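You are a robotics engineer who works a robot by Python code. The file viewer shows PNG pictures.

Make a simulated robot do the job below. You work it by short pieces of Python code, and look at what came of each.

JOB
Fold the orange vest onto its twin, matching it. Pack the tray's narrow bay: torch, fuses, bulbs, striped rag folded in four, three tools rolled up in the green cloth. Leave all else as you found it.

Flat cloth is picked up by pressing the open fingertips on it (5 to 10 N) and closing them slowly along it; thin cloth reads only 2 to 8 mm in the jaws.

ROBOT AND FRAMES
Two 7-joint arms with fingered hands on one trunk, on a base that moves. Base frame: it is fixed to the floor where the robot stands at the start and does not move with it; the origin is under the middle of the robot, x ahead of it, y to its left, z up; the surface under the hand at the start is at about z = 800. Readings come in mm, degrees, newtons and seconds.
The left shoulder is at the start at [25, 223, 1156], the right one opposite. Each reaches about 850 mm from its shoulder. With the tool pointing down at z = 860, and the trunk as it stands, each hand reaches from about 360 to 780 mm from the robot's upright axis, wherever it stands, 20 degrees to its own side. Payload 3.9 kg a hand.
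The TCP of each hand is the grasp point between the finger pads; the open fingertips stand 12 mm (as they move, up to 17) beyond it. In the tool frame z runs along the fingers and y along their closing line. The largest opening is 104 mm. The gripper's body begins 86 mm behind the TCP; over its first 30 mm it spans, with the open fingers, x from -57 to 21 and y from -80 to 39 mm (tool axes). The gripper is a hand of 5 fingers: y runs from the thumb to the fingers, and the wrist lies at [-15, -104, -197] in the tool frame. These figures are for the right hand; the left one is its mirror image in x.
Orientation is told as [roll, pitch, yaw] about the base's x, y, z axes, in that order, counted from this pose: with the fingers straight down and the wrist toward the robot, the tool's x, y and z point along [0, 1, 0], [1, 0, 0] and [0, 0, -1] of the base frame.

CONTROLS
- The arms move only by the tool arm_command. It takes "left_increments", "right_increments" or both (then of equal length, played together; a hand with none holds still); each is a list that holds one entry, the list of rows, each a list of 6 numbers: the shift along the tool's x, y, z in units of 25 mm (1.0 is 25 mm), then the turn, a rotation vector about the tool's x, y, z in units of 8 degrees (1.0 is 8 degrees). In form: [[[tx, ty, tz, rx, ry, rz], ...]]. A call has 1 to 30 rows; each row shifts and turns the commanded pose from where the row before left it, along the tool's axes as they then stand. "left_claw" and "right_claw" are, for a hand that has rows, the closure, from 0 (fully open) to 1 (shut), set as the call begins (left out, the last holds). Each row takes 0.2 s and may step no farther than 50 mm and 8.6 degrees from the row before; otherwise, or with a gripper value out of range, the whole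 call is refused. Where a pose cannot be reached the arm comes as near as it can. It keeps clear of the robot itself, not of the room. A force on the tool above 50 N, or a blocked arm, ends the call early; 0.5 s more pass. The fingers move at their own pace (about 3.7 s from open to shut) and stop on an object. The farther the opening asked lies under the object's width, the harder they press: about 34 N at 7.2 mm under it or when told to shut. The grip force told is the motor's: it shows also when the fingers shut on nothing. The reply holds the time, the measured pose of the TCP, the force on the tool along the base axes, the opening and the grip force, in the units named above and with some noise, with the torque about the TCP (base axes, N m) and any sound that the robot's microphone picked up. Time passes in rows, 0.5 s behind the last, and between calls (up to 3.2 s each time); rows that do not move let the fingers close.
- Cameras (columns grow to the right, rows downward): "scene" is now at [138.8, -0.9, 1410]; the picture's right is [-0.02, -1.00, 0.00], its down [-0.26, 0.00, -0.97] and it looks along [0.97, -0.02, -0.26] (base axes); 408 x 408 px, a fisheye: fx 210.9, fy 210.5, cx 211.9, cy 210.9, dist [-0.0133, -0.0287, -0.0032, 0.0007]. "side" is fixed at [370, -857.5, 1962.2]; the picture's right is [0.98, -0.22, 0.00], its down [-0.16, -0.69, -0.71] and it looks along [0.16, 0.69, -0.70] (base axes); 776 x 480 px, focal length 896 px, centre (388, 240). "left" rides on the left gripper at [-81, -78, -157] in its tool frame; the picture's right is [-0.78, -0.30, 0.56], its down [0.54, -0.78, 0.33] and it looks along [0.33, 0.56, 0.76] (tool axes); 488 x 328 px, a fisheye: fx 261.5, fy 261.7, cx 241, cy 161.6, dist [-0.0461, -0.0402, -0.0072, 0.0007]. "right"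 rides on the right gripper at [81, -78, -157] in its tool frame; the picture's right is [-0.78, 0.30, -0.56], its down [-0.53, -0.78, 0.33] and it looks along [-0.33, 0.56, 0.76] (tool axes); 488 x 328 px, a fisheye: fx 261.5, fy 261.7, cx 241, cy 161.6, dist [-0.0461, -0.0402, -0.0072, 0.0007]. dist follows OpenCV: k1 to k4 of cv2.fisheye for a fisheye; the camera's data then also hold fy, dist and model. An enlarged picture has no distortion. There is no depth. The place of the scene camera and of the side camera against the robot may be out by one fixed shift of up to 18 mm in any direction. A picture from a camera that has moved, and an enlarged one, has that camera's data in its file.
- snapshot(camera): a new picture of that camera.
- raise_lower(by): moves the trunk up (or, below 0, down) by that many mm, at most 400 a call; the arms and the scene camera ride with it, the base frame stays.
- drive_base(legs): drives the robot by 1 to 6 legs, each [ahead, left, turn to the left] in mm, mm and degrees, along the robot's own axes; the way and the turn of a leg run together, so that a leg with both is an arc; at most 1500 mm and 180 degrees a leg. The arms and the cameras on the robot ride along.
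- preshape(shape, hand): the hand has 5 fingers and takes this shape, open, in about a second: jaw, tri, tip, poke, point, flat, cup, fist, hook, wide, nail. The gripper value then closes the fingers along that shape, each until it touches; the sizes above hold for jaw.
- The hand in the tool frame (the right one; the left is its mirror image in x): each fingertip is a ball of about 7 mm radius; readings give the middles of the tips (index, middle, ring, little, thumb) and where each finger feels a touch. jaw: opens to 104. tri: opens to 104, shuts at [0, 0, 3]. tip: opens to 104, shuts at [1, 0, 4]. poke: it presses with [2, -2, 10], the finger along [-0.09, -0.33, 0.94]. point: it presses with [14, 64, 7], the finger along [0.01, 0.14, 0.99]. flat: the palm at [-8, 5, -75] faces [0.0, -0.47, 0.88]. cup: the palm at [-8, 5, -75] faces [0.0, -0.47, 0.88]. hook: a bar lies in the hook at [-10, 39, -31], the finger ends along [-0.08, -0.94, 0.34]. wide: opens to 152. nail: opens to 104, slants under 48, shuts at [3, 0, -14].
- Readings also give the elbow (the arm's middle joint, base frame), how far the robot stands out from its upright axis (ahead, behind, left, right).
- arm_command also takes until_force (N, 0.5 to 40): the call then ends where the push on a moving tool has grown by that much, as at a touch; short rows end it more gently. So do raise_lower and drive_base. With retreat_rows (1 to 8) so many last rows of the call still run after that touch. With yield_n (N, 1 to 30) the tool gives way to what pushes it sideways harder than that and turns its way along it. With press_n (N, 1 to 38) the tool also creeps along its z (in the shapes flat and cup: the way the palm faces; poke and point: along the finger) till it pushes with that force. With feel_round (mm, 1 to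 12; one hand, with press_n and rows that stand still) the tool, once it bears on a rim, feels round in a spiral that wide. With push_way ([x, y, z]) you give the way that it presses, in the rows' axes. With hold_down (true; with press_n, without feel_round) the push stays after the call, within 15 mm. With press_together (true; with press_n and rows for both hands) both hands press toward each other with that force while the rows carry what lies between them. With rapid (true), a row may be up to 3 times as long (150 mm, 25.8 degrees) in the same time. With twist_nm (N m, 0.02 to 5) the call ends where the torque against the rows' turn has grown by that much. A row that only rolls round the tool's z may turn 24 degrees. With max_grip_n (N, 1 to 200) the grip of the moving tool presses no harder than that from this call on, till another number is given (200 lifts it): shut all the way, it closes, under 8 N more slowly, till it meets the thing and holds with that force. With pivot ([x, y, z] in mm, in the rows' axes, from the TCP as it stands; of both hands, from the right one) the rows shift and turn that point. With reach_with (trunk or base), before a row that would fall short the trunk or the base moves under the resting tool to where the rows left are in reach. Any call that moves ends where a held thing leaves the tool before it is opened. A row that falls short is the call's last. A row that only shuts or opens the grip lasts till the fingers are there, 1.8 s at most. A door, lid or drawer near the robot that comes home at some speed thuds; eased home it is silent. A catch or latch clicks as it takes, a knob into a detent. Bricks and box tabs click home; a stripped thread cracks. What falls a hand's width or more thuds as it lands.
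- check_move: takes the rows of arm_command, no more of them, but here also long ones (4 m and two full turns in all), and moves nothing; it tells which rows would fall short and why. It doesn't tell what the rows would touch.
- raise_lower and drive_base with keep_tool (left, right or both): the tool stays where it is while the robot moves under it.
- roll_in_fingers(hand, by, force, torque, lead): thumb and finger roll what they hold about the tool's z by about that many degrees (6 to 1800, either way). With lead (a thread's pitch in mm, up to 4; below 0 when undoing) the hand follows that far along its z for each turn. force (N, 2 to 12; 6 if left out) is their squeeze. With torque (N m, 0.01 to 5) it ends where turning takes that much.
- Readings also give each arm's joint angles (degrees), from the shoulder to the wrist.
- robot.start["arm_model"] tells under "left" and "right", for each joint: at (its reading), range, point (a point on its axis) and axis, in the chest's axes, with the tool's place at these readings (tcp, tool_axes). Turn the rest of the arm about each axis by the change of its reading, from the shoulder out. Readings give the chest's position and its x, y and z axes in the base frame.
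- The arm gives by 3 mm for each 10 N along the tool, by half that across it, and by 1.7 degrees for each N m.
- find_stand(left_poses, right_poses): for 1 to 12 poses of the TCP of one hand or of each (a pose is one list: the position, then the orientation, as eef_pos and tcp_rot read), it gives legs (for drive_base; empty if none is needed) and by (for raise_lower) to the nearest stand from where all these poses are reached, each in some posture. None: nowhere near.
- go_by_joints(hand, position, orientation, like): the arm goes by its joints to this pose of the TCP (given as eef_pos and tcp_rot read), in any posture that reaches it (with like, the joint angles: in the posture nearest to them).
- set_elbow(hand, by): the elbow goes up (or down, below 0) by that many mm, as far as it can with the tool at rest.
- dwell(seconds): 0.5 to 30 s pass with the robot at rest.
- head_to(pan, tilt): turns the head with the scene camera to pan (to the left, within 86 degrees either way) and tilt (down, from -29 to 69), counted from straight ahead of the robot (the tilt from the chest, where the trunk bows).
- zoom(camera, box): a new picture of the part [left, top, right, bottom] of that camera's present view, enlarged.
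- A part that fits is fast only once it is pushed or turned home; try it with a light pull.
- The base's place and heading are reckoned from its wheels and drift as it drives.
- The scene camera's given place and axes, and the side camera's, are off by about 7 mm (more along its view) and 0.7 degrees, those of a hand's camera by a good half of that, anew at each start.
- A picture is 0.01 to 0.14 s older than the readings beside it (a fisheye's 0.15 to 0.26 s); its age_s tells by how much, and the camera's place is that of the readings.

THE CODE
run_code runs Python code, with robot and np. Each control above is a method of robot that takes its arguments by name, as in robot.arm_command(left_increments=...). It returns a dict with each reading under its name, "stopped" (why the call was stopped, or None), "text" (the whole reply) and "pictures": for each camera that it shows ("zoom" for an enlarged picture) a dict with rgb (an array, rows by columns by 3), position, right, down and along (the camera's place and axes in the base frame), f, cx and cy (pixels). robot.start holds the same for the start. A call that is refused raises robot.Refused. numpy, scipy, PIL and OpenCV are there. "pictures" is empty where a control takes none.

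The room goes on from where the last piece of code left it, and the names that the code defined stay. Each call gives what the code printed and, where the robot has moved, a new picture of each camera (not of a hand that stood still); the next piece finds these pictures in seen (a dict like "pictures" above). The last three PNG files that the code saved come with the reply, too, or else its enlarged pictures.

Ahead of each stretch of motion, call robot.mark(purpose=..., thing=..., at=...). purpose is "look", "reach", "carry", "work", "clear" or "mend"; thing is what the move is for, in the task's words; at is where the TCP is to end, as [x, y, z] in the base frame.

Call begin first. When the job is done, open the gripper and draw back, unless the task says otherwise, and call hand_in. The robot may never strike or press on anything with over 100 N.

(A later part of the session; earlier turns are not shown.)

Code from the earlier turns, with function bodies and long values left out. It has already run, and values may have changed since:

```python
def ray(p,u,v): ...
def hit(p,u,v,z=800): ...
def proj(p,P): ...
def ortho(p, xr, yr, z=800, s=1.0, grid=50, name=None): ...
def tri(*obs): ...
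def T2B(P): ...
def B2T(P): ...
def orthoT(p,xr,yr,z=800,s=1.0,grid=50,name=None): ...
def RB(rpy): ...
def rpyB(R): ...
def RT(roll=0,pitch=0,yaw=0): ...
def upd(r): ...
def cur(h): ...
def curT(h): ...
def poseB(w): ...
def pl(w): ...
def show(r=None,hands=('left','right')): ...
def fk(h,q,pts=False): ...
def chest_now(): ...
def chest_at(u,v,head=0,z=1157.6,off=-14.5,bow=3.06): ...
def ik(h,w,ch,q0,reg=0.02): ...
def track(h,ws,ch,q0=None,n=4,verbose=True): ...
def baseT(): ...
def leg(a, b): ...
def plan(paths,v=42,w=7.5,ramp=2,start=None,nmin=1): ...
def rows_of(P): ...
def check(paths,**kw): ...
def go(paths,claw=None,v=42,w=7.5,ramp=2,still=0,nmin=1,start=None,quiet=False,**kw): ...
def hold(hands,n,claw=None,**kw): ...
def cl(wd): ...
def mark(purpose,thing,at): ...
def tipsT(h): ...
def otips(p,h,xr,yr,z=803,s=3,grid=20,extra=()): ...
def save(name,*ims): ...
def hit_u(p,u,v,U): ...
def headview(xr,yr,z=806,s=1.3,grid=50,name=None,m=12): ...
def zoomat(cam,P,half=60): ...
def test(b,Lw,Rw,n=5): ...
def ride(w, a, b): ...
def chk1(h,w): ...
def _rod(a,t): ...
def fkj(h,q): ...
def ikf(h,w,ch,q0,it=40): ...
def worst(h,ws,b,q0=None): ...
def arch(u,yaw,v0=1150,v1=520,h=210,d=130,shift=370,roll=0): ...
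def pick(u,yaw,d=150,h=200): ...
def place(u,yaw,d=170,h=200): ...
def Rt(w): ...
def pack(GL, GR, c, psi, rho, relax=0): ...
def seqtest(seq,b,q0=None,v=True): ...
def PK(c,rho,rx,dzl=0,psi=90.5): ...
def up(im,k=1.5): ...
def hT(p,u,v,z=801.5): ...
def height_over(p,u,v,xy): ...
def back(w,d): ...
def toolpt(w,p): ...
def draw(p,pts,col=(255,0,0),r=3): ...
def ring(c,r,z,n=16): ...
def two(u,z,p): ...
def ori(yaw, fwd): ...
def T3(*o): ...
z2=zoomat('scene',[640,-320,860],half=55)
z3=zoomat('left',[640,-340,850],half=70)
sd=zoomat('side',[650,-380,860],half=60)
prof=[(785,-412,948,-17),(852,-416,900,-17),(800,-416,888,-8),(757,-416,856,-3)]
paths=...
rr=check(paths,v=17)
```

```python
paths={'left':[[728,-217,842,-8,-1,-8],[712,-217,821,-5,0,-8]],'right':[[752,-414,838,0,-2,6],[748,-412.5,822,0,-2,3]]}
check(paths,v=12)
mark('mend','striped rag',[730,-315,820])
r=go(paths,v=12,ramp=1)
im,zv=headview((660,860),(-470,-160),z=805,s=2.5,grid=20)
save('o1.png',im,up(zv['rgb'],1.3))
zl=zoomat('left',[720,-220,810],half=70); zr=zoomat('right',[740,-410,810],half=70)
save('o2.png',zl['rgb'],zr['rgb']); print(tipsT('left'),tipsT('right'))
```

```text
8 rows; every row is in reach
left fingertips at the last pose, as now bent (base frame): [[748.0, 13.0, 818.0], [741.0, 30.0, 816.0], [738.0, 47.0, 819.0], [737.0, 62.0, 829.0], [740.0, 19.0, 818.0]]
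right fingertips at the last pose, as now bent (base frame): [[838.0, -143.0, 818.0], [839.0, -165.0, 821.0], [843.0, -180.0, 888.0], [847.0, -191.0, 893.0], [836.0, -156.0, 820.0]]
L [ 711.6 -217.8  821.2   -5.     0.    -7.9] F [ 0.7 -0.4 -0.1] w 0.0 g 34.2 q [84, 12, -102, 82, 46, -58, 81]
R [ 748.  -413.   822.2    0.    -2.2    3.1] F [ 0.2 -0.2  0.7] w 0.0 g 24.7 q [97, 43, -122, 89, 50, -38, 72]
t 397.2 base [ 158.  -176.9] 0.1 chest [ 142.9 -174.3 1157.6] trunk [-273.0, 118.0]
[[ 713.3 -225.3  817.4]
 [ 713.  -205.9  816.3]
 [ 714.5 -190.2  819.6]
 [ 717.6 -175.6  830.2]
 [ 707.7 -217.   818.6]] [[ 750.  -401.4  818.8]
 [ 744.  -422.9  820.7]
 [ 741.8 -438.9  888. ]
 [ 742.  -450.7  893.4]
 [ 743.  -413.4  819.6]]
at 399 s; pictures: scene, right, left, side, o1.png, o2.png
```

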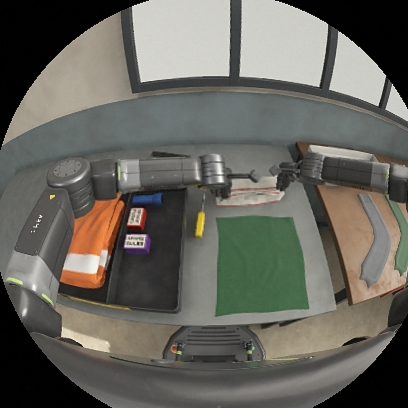

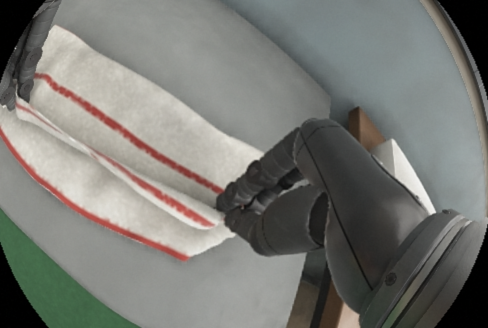

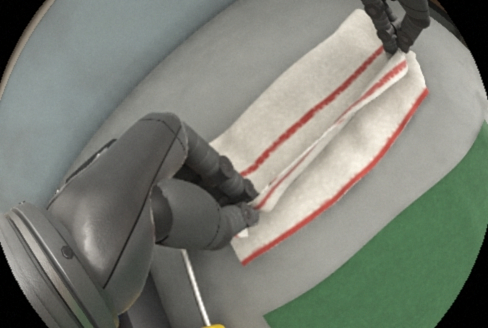

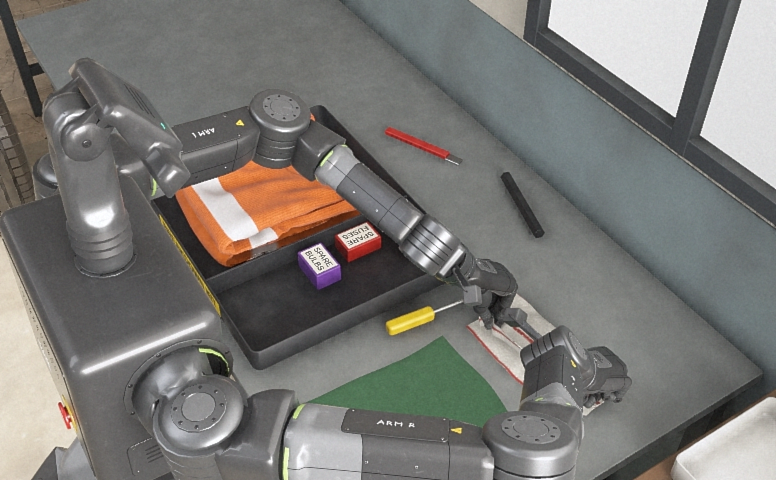

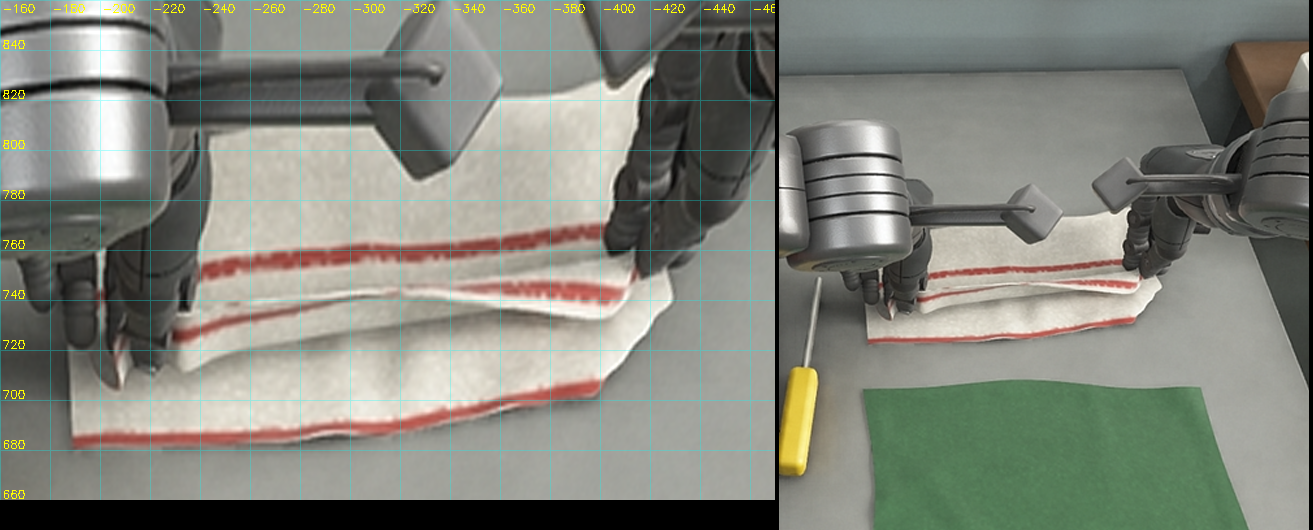

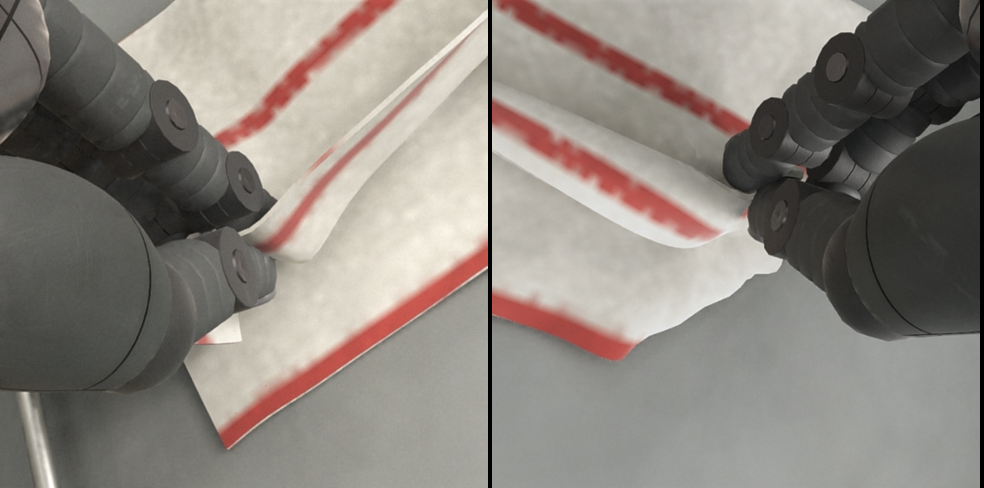

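```python
mark('clear','striped rag',[710,-315,814])
r=hold(['left','right'],5,press_n=2.5)
L0=curT('left'); R0_=curT('right')
paths={'left':[[L0[0]-20,L0[1]+2,L0[2]]],'right':[[R0_[0]-27,R0_[1]-3,R0_[2]]]}
r=go(paths,claw={'left':cl(30),'right':cl(42)},v=3,ramp=0,press_n=2.5)
im,zv=headview((660,860),(-470,-160),z=805,s=2.5,grid=20)
save('o1.png',im,up(zv['rgb'],1.3))
zl=zoomat('left',[705,-220,810],half=70); zr=zoomat('right',[725,-410,810],half=70)
save('o2.png',zl['rgb'],zr['rgb']); print(tipsT('left'),tipsT('right'))
```

```text
L [ 711.9 -217.1  816.4   -5.     0.    -7.9] F [ 0.4 -0.6 -0.1] w 0.0 g 34.4 q [83, 12, -102, 81, 46, -58, 81]
R [ 748.  -412.8  820.4    0.    -2.2    3.1] F [ 0.3 -0.   0.8] w 0.0 g 25.1 q [97, 43, -122, 89, 50, -38, 72]
t 401.1 base [ 158.  -176.9] 0.1 chest [ 143.  -174.4 1157.5] trunk [-273.0, 118.0]
L [ 691.9 -216.3  812.5   -5.    -0.1   -7.9] F [ 1.1 -0.4  2.3] w 27.8 g 0.0 q [83, 13, -103, 86, 43, -60, 84]
R [ 721.9 -416.2  816.    -0.    -2.2    3. ] F [-0.  -0.3  0.4] w 41.4 g 0.0 q [96, 46, -121, 95, 45, -40, 75]
t 403.7 base [ 158.  -176.9] 0.1 chest [ 142.5 -174.4 1157.6] trunk [-273.0, 118.0]
[[ 712.9 -225.3  808.9]
 [ 714.8 -209.4  807.3]
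 [ 716.7 -192.8  809.8]
 [ 722.  -176.8  820.6]
 [ 669.  -213.8  810.1]] [[ 749.5 -405.9  812.8]
 [ 750.3 -423.6  813.6]
 [ 713.7 -441.9  871.3]
 [ 713.6 -452.3  878.1]
 [ 692.9 -417.4  812.5]]
at 404 s; pictures: scene, right, left, side, o1.png, o2.png
```

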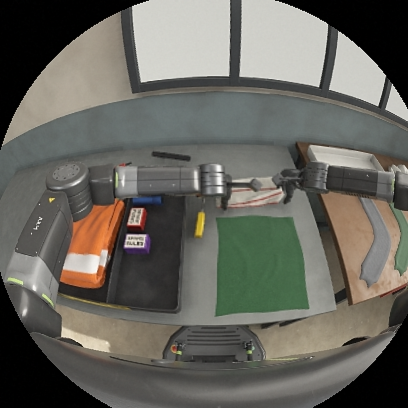

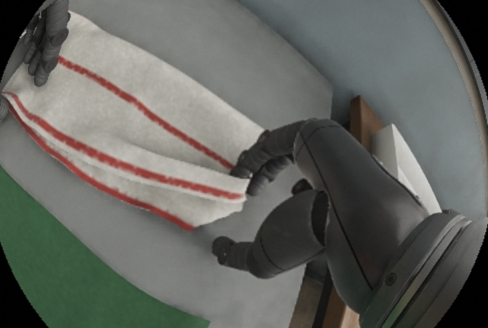

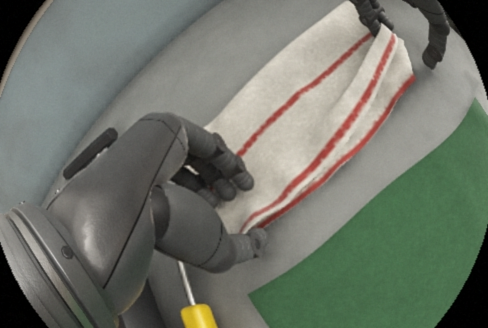

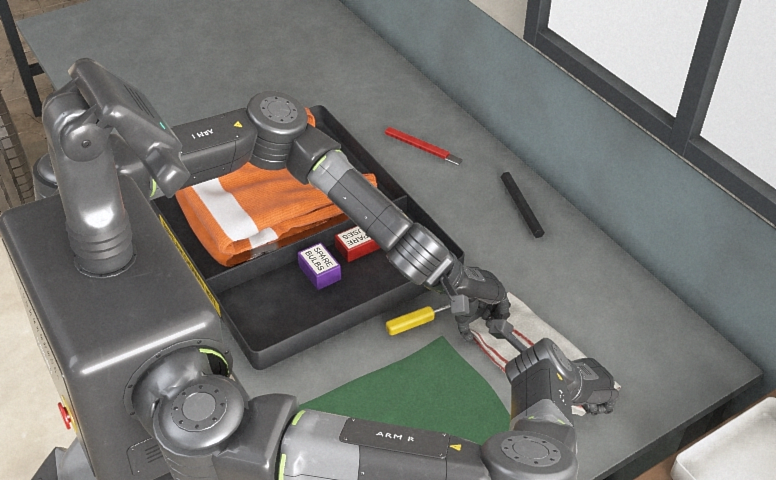

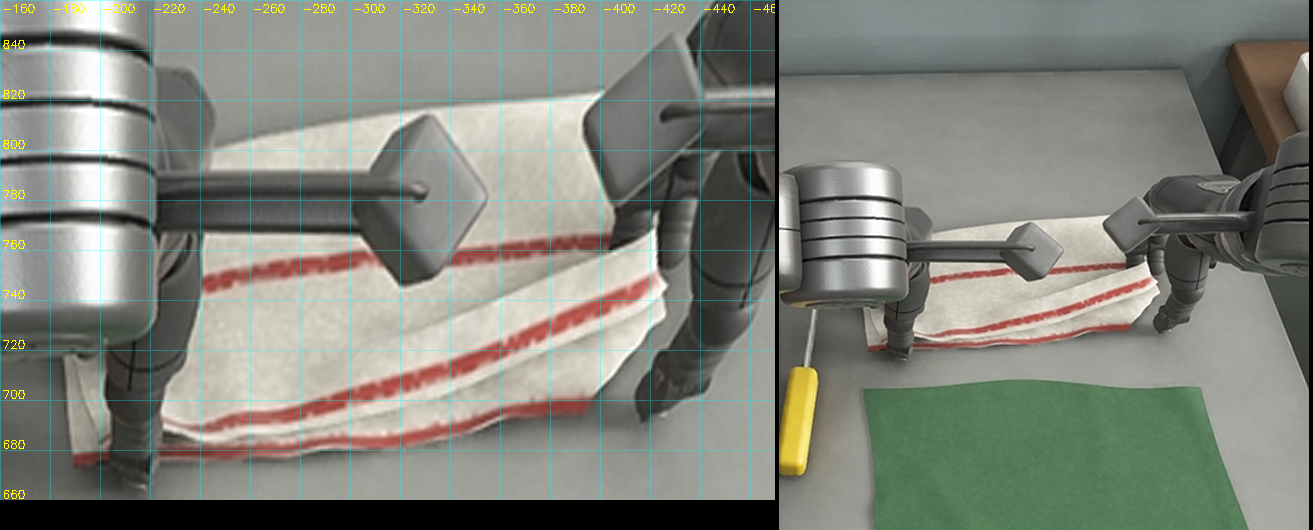

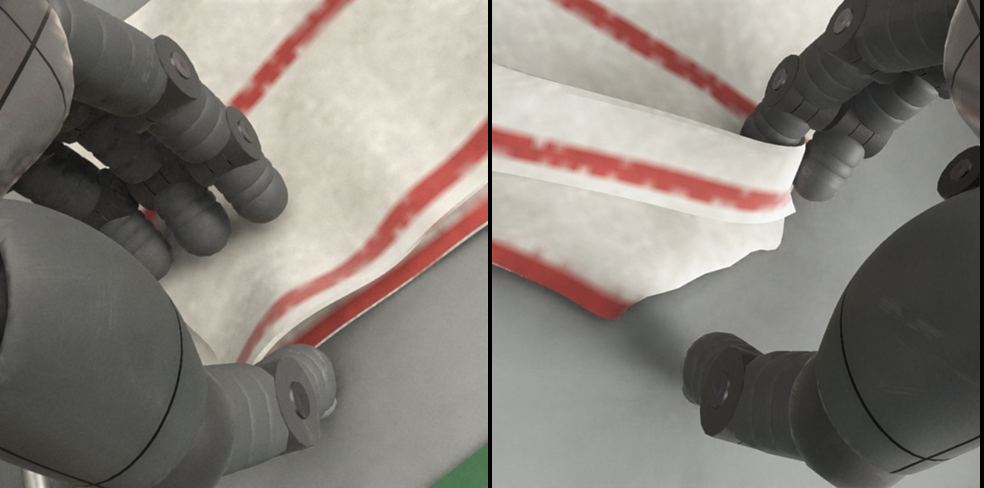

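```python
zh=zoomat('scene',[735,-395,815],half=18); zl=zoomat('left',[735,-395,815],half=35); zr=zoomat('right',[735,-400,815],half=55); sd=zoomat('side',[735,-400,815],half=30)
save('o1.png',up(zh['rgb'],1.5),up(zl['rgb'],1.5)); save('o2.png',up(zr['rgb'],1.5),sd['rgb'])
```

```text
at 404 s; pictures: o1.png, o2.png
```

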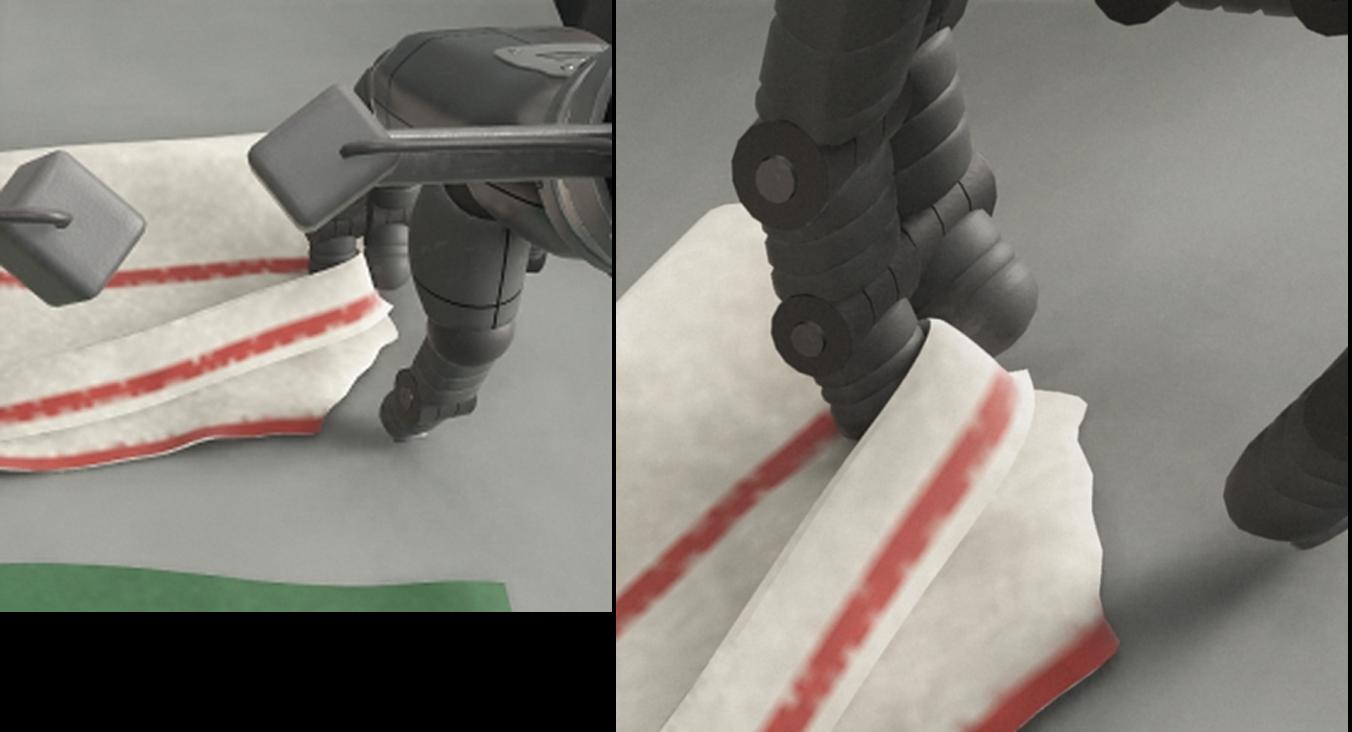

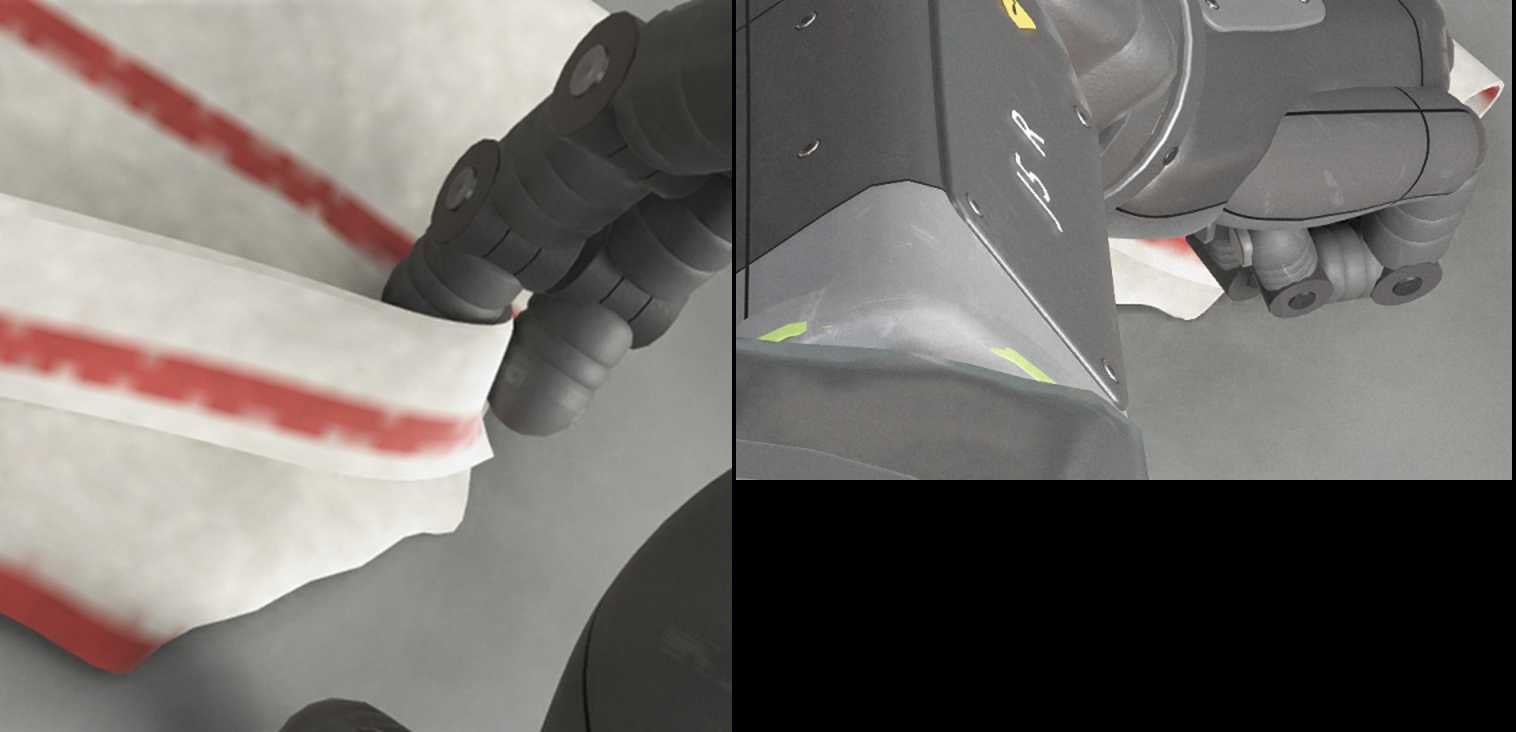

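```python
k=1.5
print('crest end',T3((zh,360/k,253/k),(zl,(932-616)/k,318/k),(zr,511/k,322/k)))
print('corner A',T3((zh,392/k,306/k),(zl,(1028-616)/k,370/k),(zr,493/k,456/k)))
print('dogear near',T3((zh,321/k,434/k),(zl,(1119-616)/k,645/k),(zr,122/k,673/k)))
print('dogear far',T3((zh,397/k,334/k),(zl,(1087-616)/k,402/k),(zr,460/k,530/k)))
def curve3(pa,ptsa,pb,polyb):
    # points in picture a matched to a polyline in picture b
    polyb=np.array(polyb,float); Q=np.vstack([np.linspace(polyb[i],polyb[i+1],40) for i in range(len(polyb)-1)])
    for p_ in ptsa:
        best=min(((tri((pa,*p_),(pb,*q))) for q in Q),key=lambda t:t[1].sum()); print(np.round(B2T(best[0]),1),best[1])
print('free edge'); curve3(zr,[(0,397/k),(200/k,440/k),(380/k,480/k)],zh,np.array([(0,440),(100,412),(200,378),(300,345),(375,325),(392,306)])/k)
print('crest'); curve3(zr,[(0,195/k),(200/k,248/k),(400/k,305/k)],zh,np.array([(0,368),(100,338),(200,306),(300,276),(360,253)])/k)
```

```text
crest end (array([ 740.9, -407.9,  830.4]), array([3.1, 2.2, 1. ]))
corner A (array([ 734.9, -420.5,  813.7]), array([2.9, 2.2, 0.7]))
dogear near (array([ 688.6, -390.6,  811.1]), array([1.7, 1.8, 0.7]))
dogear far (array([ 723.8, -419.8,  813.2]), array([3. , 2.6, 0.5]))
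free edge
[ 696.9 -361.5  833.1] [0. 0.]
[ 703.9 -379.7  833.8] [0. 0.]
[ 712.7 -399.7  831.1] [0.1 0.1]
crest
[ 700.1 -349.5  856.9] [0.1 0.1]
[ 707.9 -365.8  854.8] [0.1 0.1]
[ 714.  -383.7  856.5] [0.1 0.1]
at 404 s; pictures: none, as the robot has not moved
```

```python
mark('work','striped rag',[731,-432,815])
r=hold(['left'],4,press_n=6,hold_down=True)
r=go({'right':[[726,-418,848,0,-2,10]]},v=14,ramp=1,quiet=True)
W=[[722,-395,852,0,0,48],[714,-325,842,0,0,82],[713,-298,822,0,0,90]]
rr=check({'right':W},v=25)
if 'every row is in reach' in rr['text']:
    r=go({'right':W},claw={'right':1},v=25); print(tipsT('right')); show()
    im,zv=headview((660,860),(-470,-160),z=805,s=2.5,grid=20)
    zr=zoomat('right',[720,-350,810],half=80)
    save('o1.png',im,zr['rgb'])
```

```text
L [ 692.1 -216.3  812.    -4.9   -0.3   -7.9] F [ 0.3 -0.1  5.3] w 27.6 g 0.2 q [82, 13, -103, 86, 42, -60, 84]
t 404.9 base [ 158.  -176.9] 0.1 chest [ 142.1 -174.3 1157.6] trunk [-273.0, 118.0]
14 rows; every row is in reach
right fingertips at the last pose, as now bent (base frame): [[753.0, -32.0, 819.0], [770.0, -27.0, 819.0], [797.0, -55.0, 878.0], [808.0, -52.0, 885.0], [780.0, -83.0, 820.0]]
R [ 712.6 -297.9  822.7    0.3   -0.1   90.2] F [ 0.4 -0.1  0. ] w 0.0 g 2.6 q [82, 30, -96, 61, 124, -59, -72]
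t 409.4 base [ 158.  -176.9] 0.1 chest [ 142.7 -173.9 1156.6] trunk [-272.0, 119.0]
[[ 703.9 -295.   819. ]
 [ 721.3 -294.2  818.6]
 [ 737.2 -303.9  882.5]
 [ 749.2 -304.8  888.4]
 [ 712.5 -302.3  819.7]]
L [ 691.7 -217.1  812.7   -5.    -0.3   -8. ] F [0. 0. 5.] w 29.0 g 0.0 q [83, 13, -103, 86, 42, -60, 84]
R [ 712.6 -297.9  822.7    0.3   -0.1   90.2] F [ 0.4 -0.1  0. ] w 0.0 g 2.6 q [82, 30, -96, 61, 124, -59, -72]
t 409.4 base [ 158.  -176.9] 0.1 chest [ 142.7 -173.9 1156.6] trunk [-272.0, 119.0]
at 409 s; pictures: scene, right, side, o1.png
```

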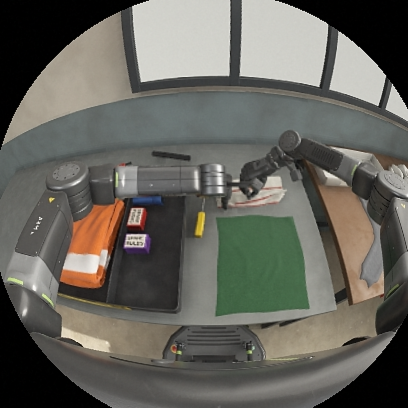

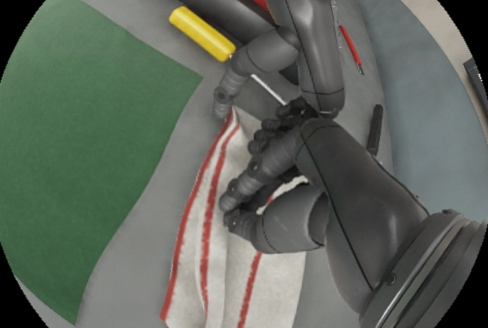

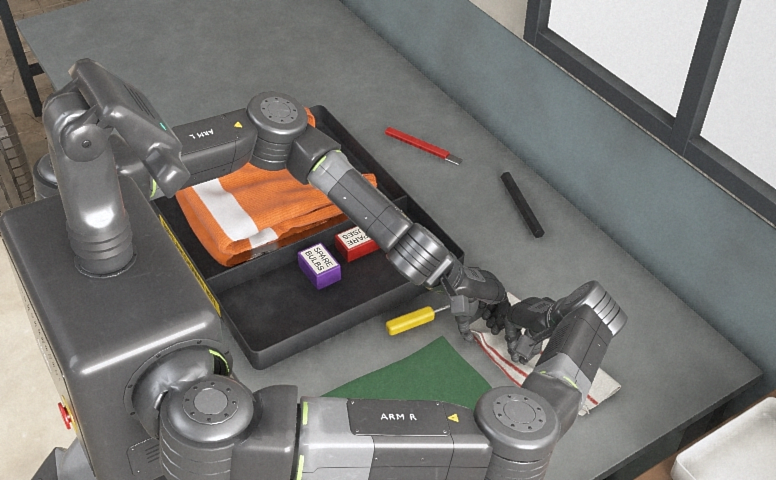

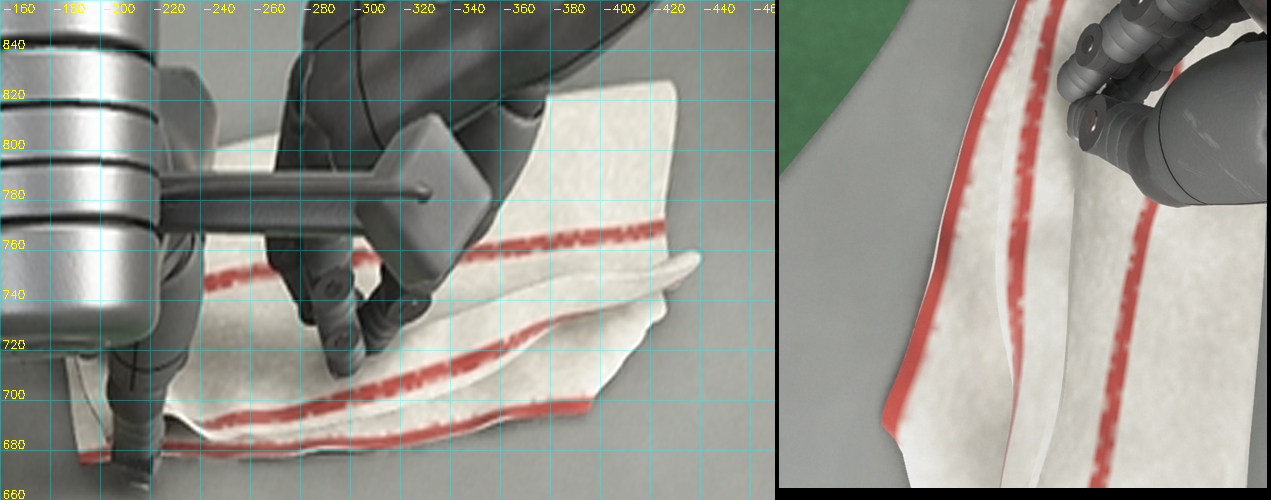

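```python
zh=zoomat('scene',[735,-395,815],half=16); zl=zoomat('left',[735,-395,815],half=35); zr=zoomat('right',[735,-390,815],half=60); sd=zoomat('side',[735,-400,815],half=30)
save('o1.png',up(zh['rgb'],1.5),up(zl['rgb'],1.5)); save('o2.png',up(zr['rgb'],1.5),sd['rgb'])
```

```text
at 409 s; pictures: o1.png, o2.png
```

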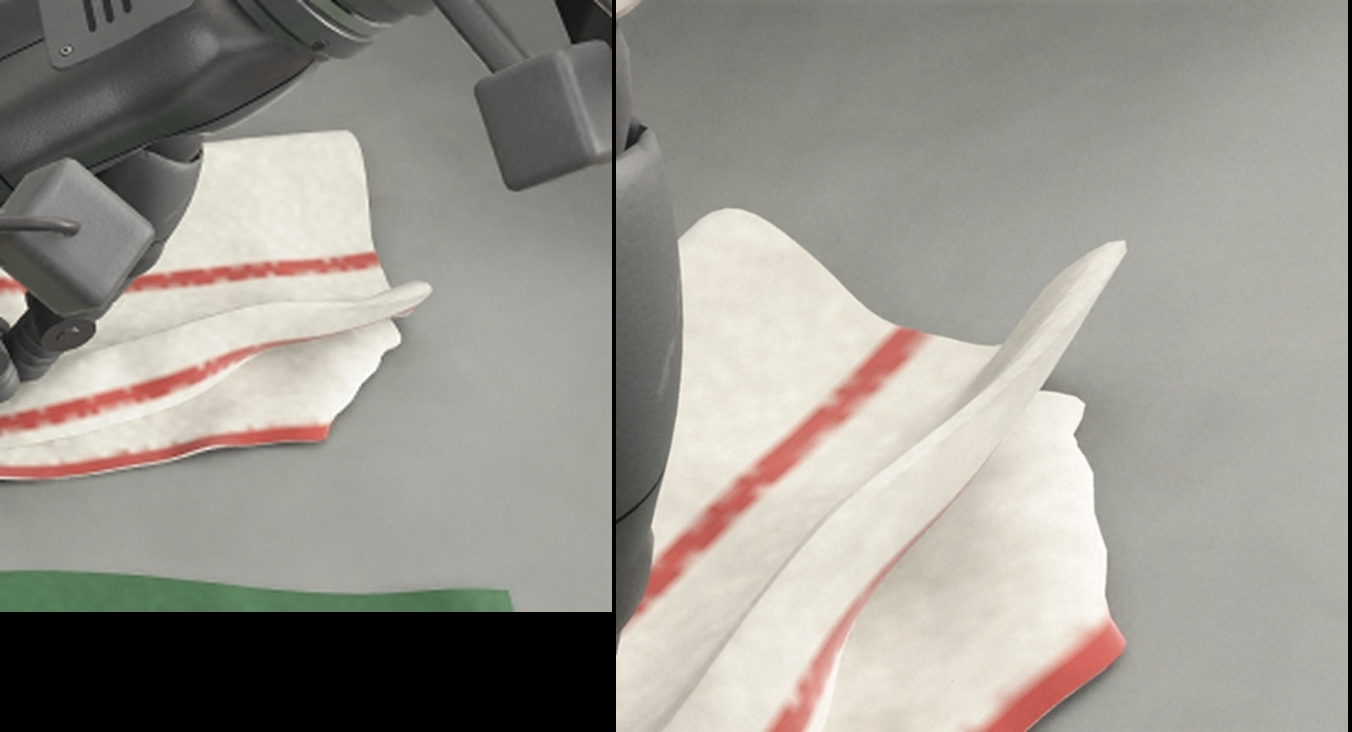

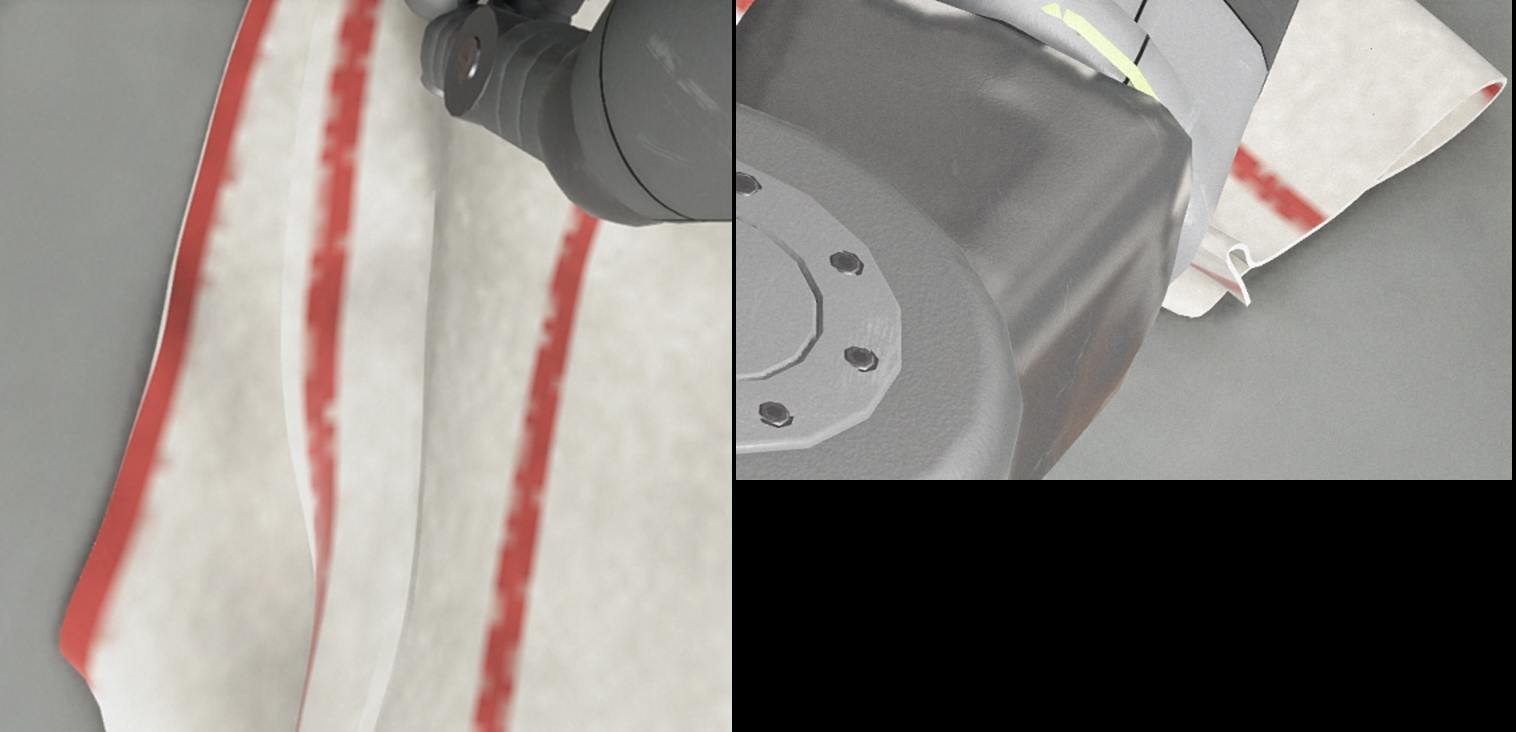

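```python
r=go({'right':[[714,-304,815.5,0,0,90],[716,-350,814.5,0,0,90]]},v=8,ramp=1); print(tipsT('right'))
im,zv=headview((660,860),(-470,-160),z=805,s=2.5,grid=20)
zr=zoomat('right',[720,-385,810],half=80); zl=zoomat('left',[725,-385,815],half=45)
save('o1.png',im,zr['rgb']); save('o2.png',zl['rgb'])
```

```text
R [ 716.3 -350.2  814.3   -0.2   -0.2   90.1] F [ 0.1 -0.   0.2] w 0.0 g 25.0 q [81, 34, -95, 58, 126, -62, -79]
t 411.6 base [ 158.  -176.9] 0.1 chest [ 142.4 -174.  1157.6] trunk [-272.0, 119.0]
[[ 705.9 -350.9  812.8]
 [ 726.3 -359.5  816.3]
 [ 743.1 -355.   879.1]
 [ 753.  -355.   884.7]
 [ 715.4 -343.2  816.8]]
at 413 s; pictures: scene, right, side, o1.png, o2.png
```

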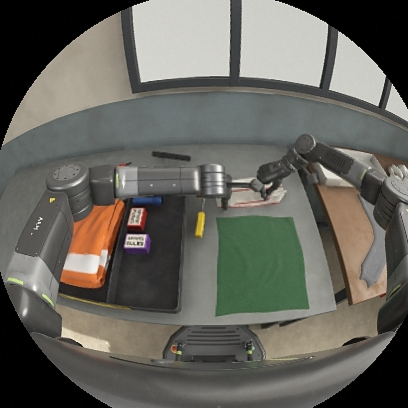

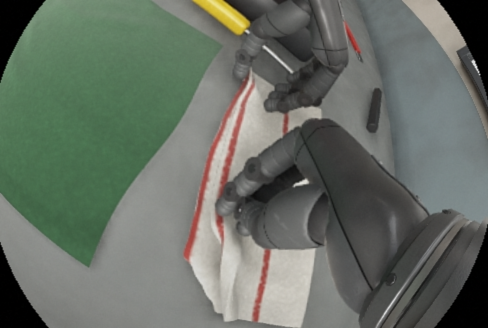

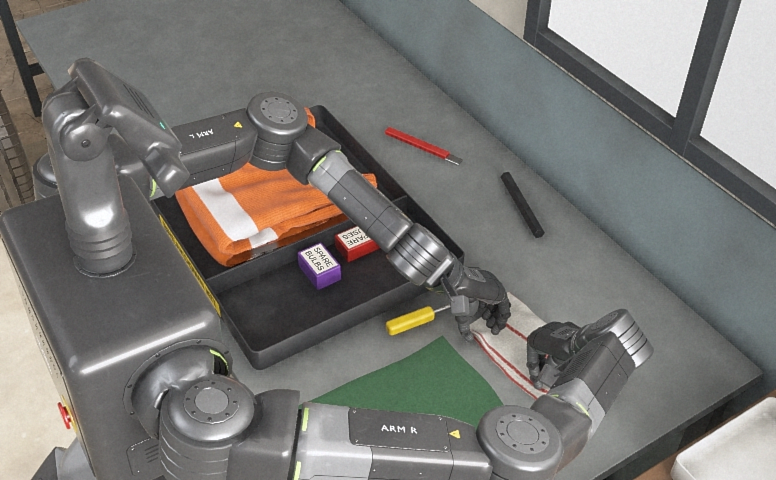

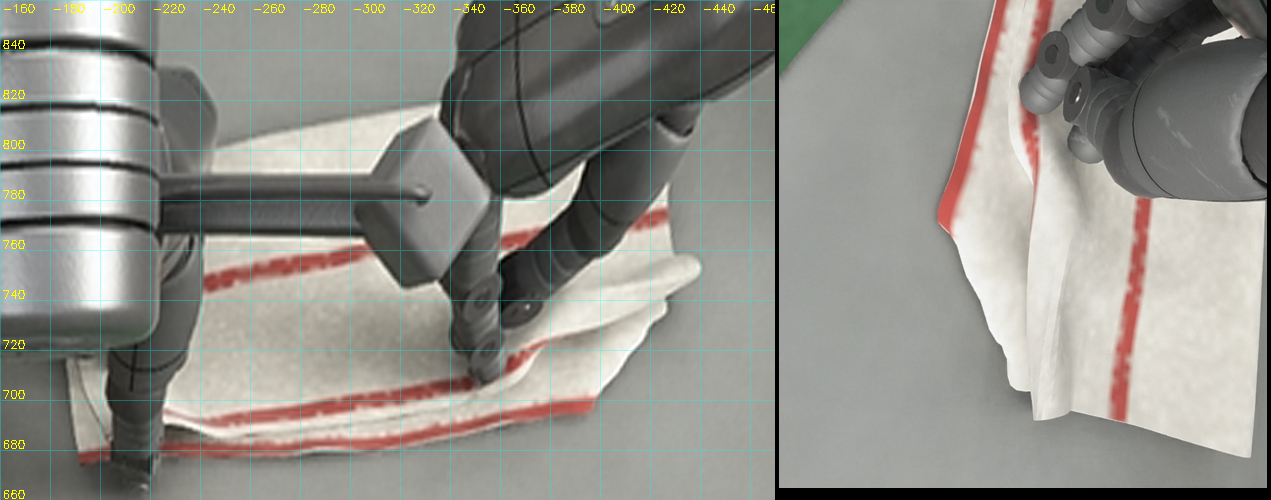

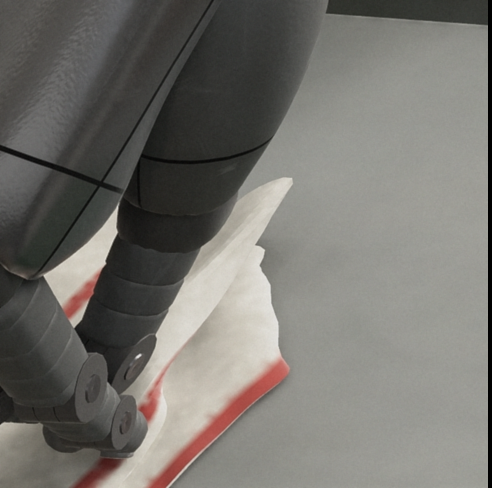

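```python
o_=ori(90,-8)
W=[[712,-365,813]+o_,[715,-385,812.5]+o_]
rr=check({'right':W},v=7)
r=go({'right':W},v=7,w=3,ramp=0); print(tipsT('right'))
im,zv=headview((660,860),(-470,-160),z=805,s=2.5,grid=20)
zr=zoomat('right',[720,-405,810],half=70); zl=zoomat('left',[725,-400,815],half=35); sd=zoomat('side',[735,-410,815],half=25)
save('o1.png',im,zr['rgb']); save('o2.png',zl['rgb'],sd['rgb'])
```

```text
8 rows; every row is in reach
right fingertips at the last pose, as now bent (base frame): [[791.0, -142.0, 812.0], [813.0, -143.0, 814.0], [834.0, -131.0, 874.0], [846.0, -128.0, 877.0], [797.0, -132.0, 815.0]]
R [ 714.6 -384.4  813.6    8.2    0.    89.7] F [0.  0.7 0.6] w 0.0 g 24.8 q [80, 30, -94, 43, 129, -76, -83]
t 417.1 base [ 158.  -176.9] 0.1 chest [ 142.4 -174.  1157.6] trunk [-272.0, 119.0]
[[ 704.  -385.   813.6]
 [ 724.7 -393.7  814.2]
 [ 750.5 -389.2  873.8]
 [ 761.1 -389.2  877.9]
 [ 714.1 -376.5  815.7]]
at 417 s; pictures: scene, right, side, o1.png, o2.png
```

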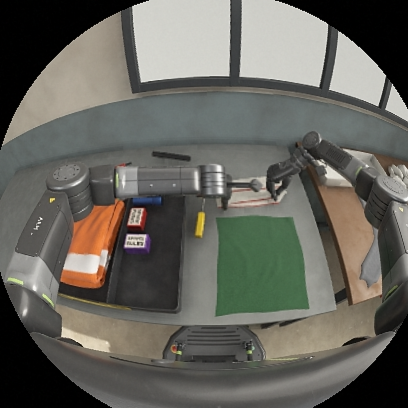

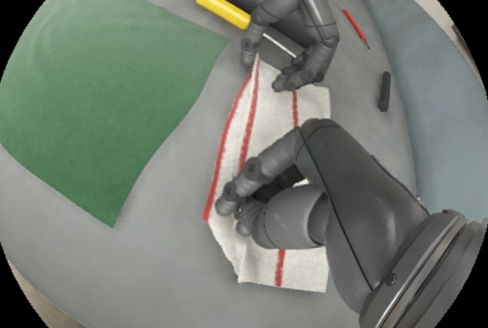

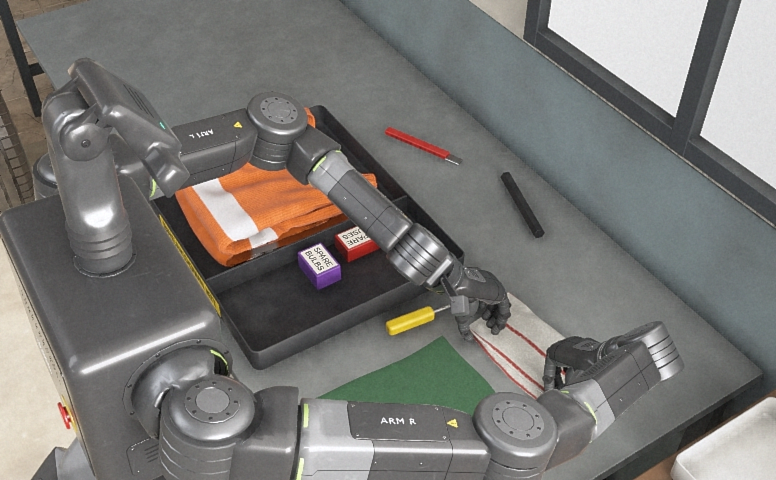

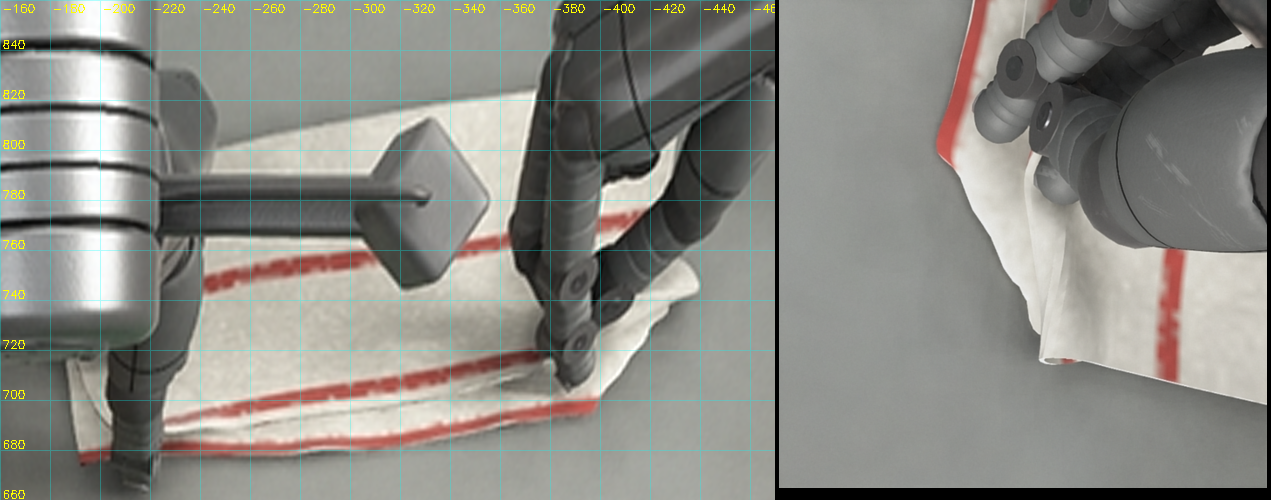

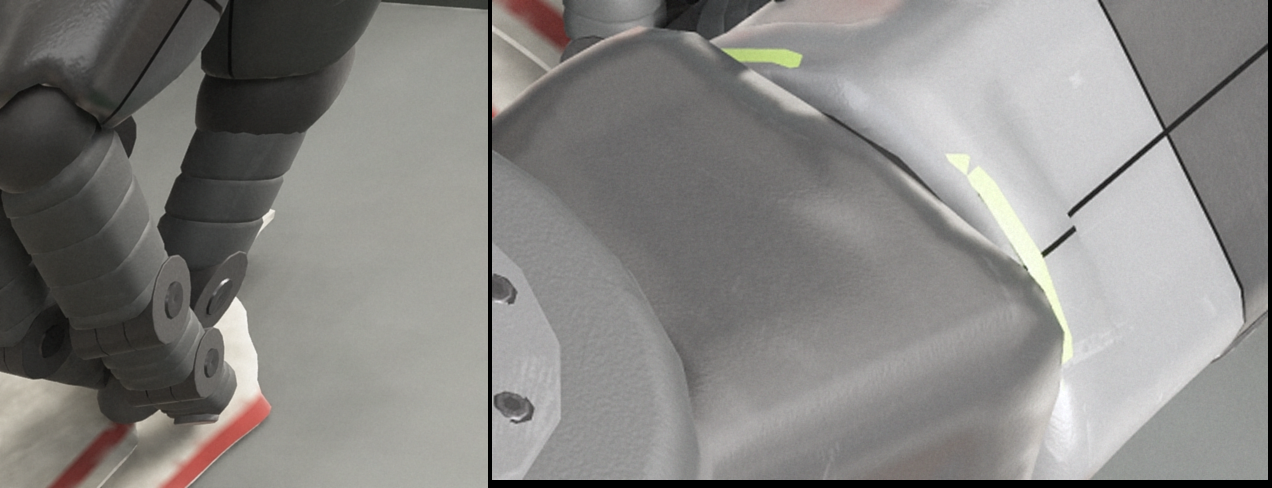

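```python
mark('mend','striped rag',[742,-415,840])
r=go({'right':[[716,-388,850,4,0,80],[728,-405,858,0,0,45]]},v=25,quiet=True)
r=upd(robot.preshape(shape='jaw',hand='right'))
r=go({'right':[[738,-414,856,0,0,20],[740,-416,848,0,0,6]]},claw={'right':cl(48)},v=25,w=5,still=2); print(tipsT('right'))
zh=zoomat('scene',[735,-395,815],half=16); zl=zoomat('left',[735,-405,815],half=30); zr=zoomat('right',[730,-405,815],half=50); sd=zoomat('side',[735,-410,815],half=25)
save('o1.png',up(zh['rgb'],1.5),up(zl['rgb'],1.5)); save('o2.png',up(zr['rgb'],1.5),sd['rgb'])
```

```text
R [ 740.2 -416.5  848.7   -0.4    0.2    5.8] F [ 0.4 -0.1  0.2] w 47.6 g 0.0 q [101, 45, -121, 91, 60, -39, 61]
t 423.3 base [ 158.  -176.9] 0.1 chest [ 142.2 -174.4 1157.3] trunk [-272.0, 119.0]
[[ 769.5 -407.9  844.9]
 [ 772.4 -424.4  844.4]
 [ 775.1 -439.5  849.5]
 [ 777.2 -456.1  860.8]
 [ 709.2 -419.6  846.2]]
at 423 s; pictures: scene, right, side, o1.png, o2.png
```

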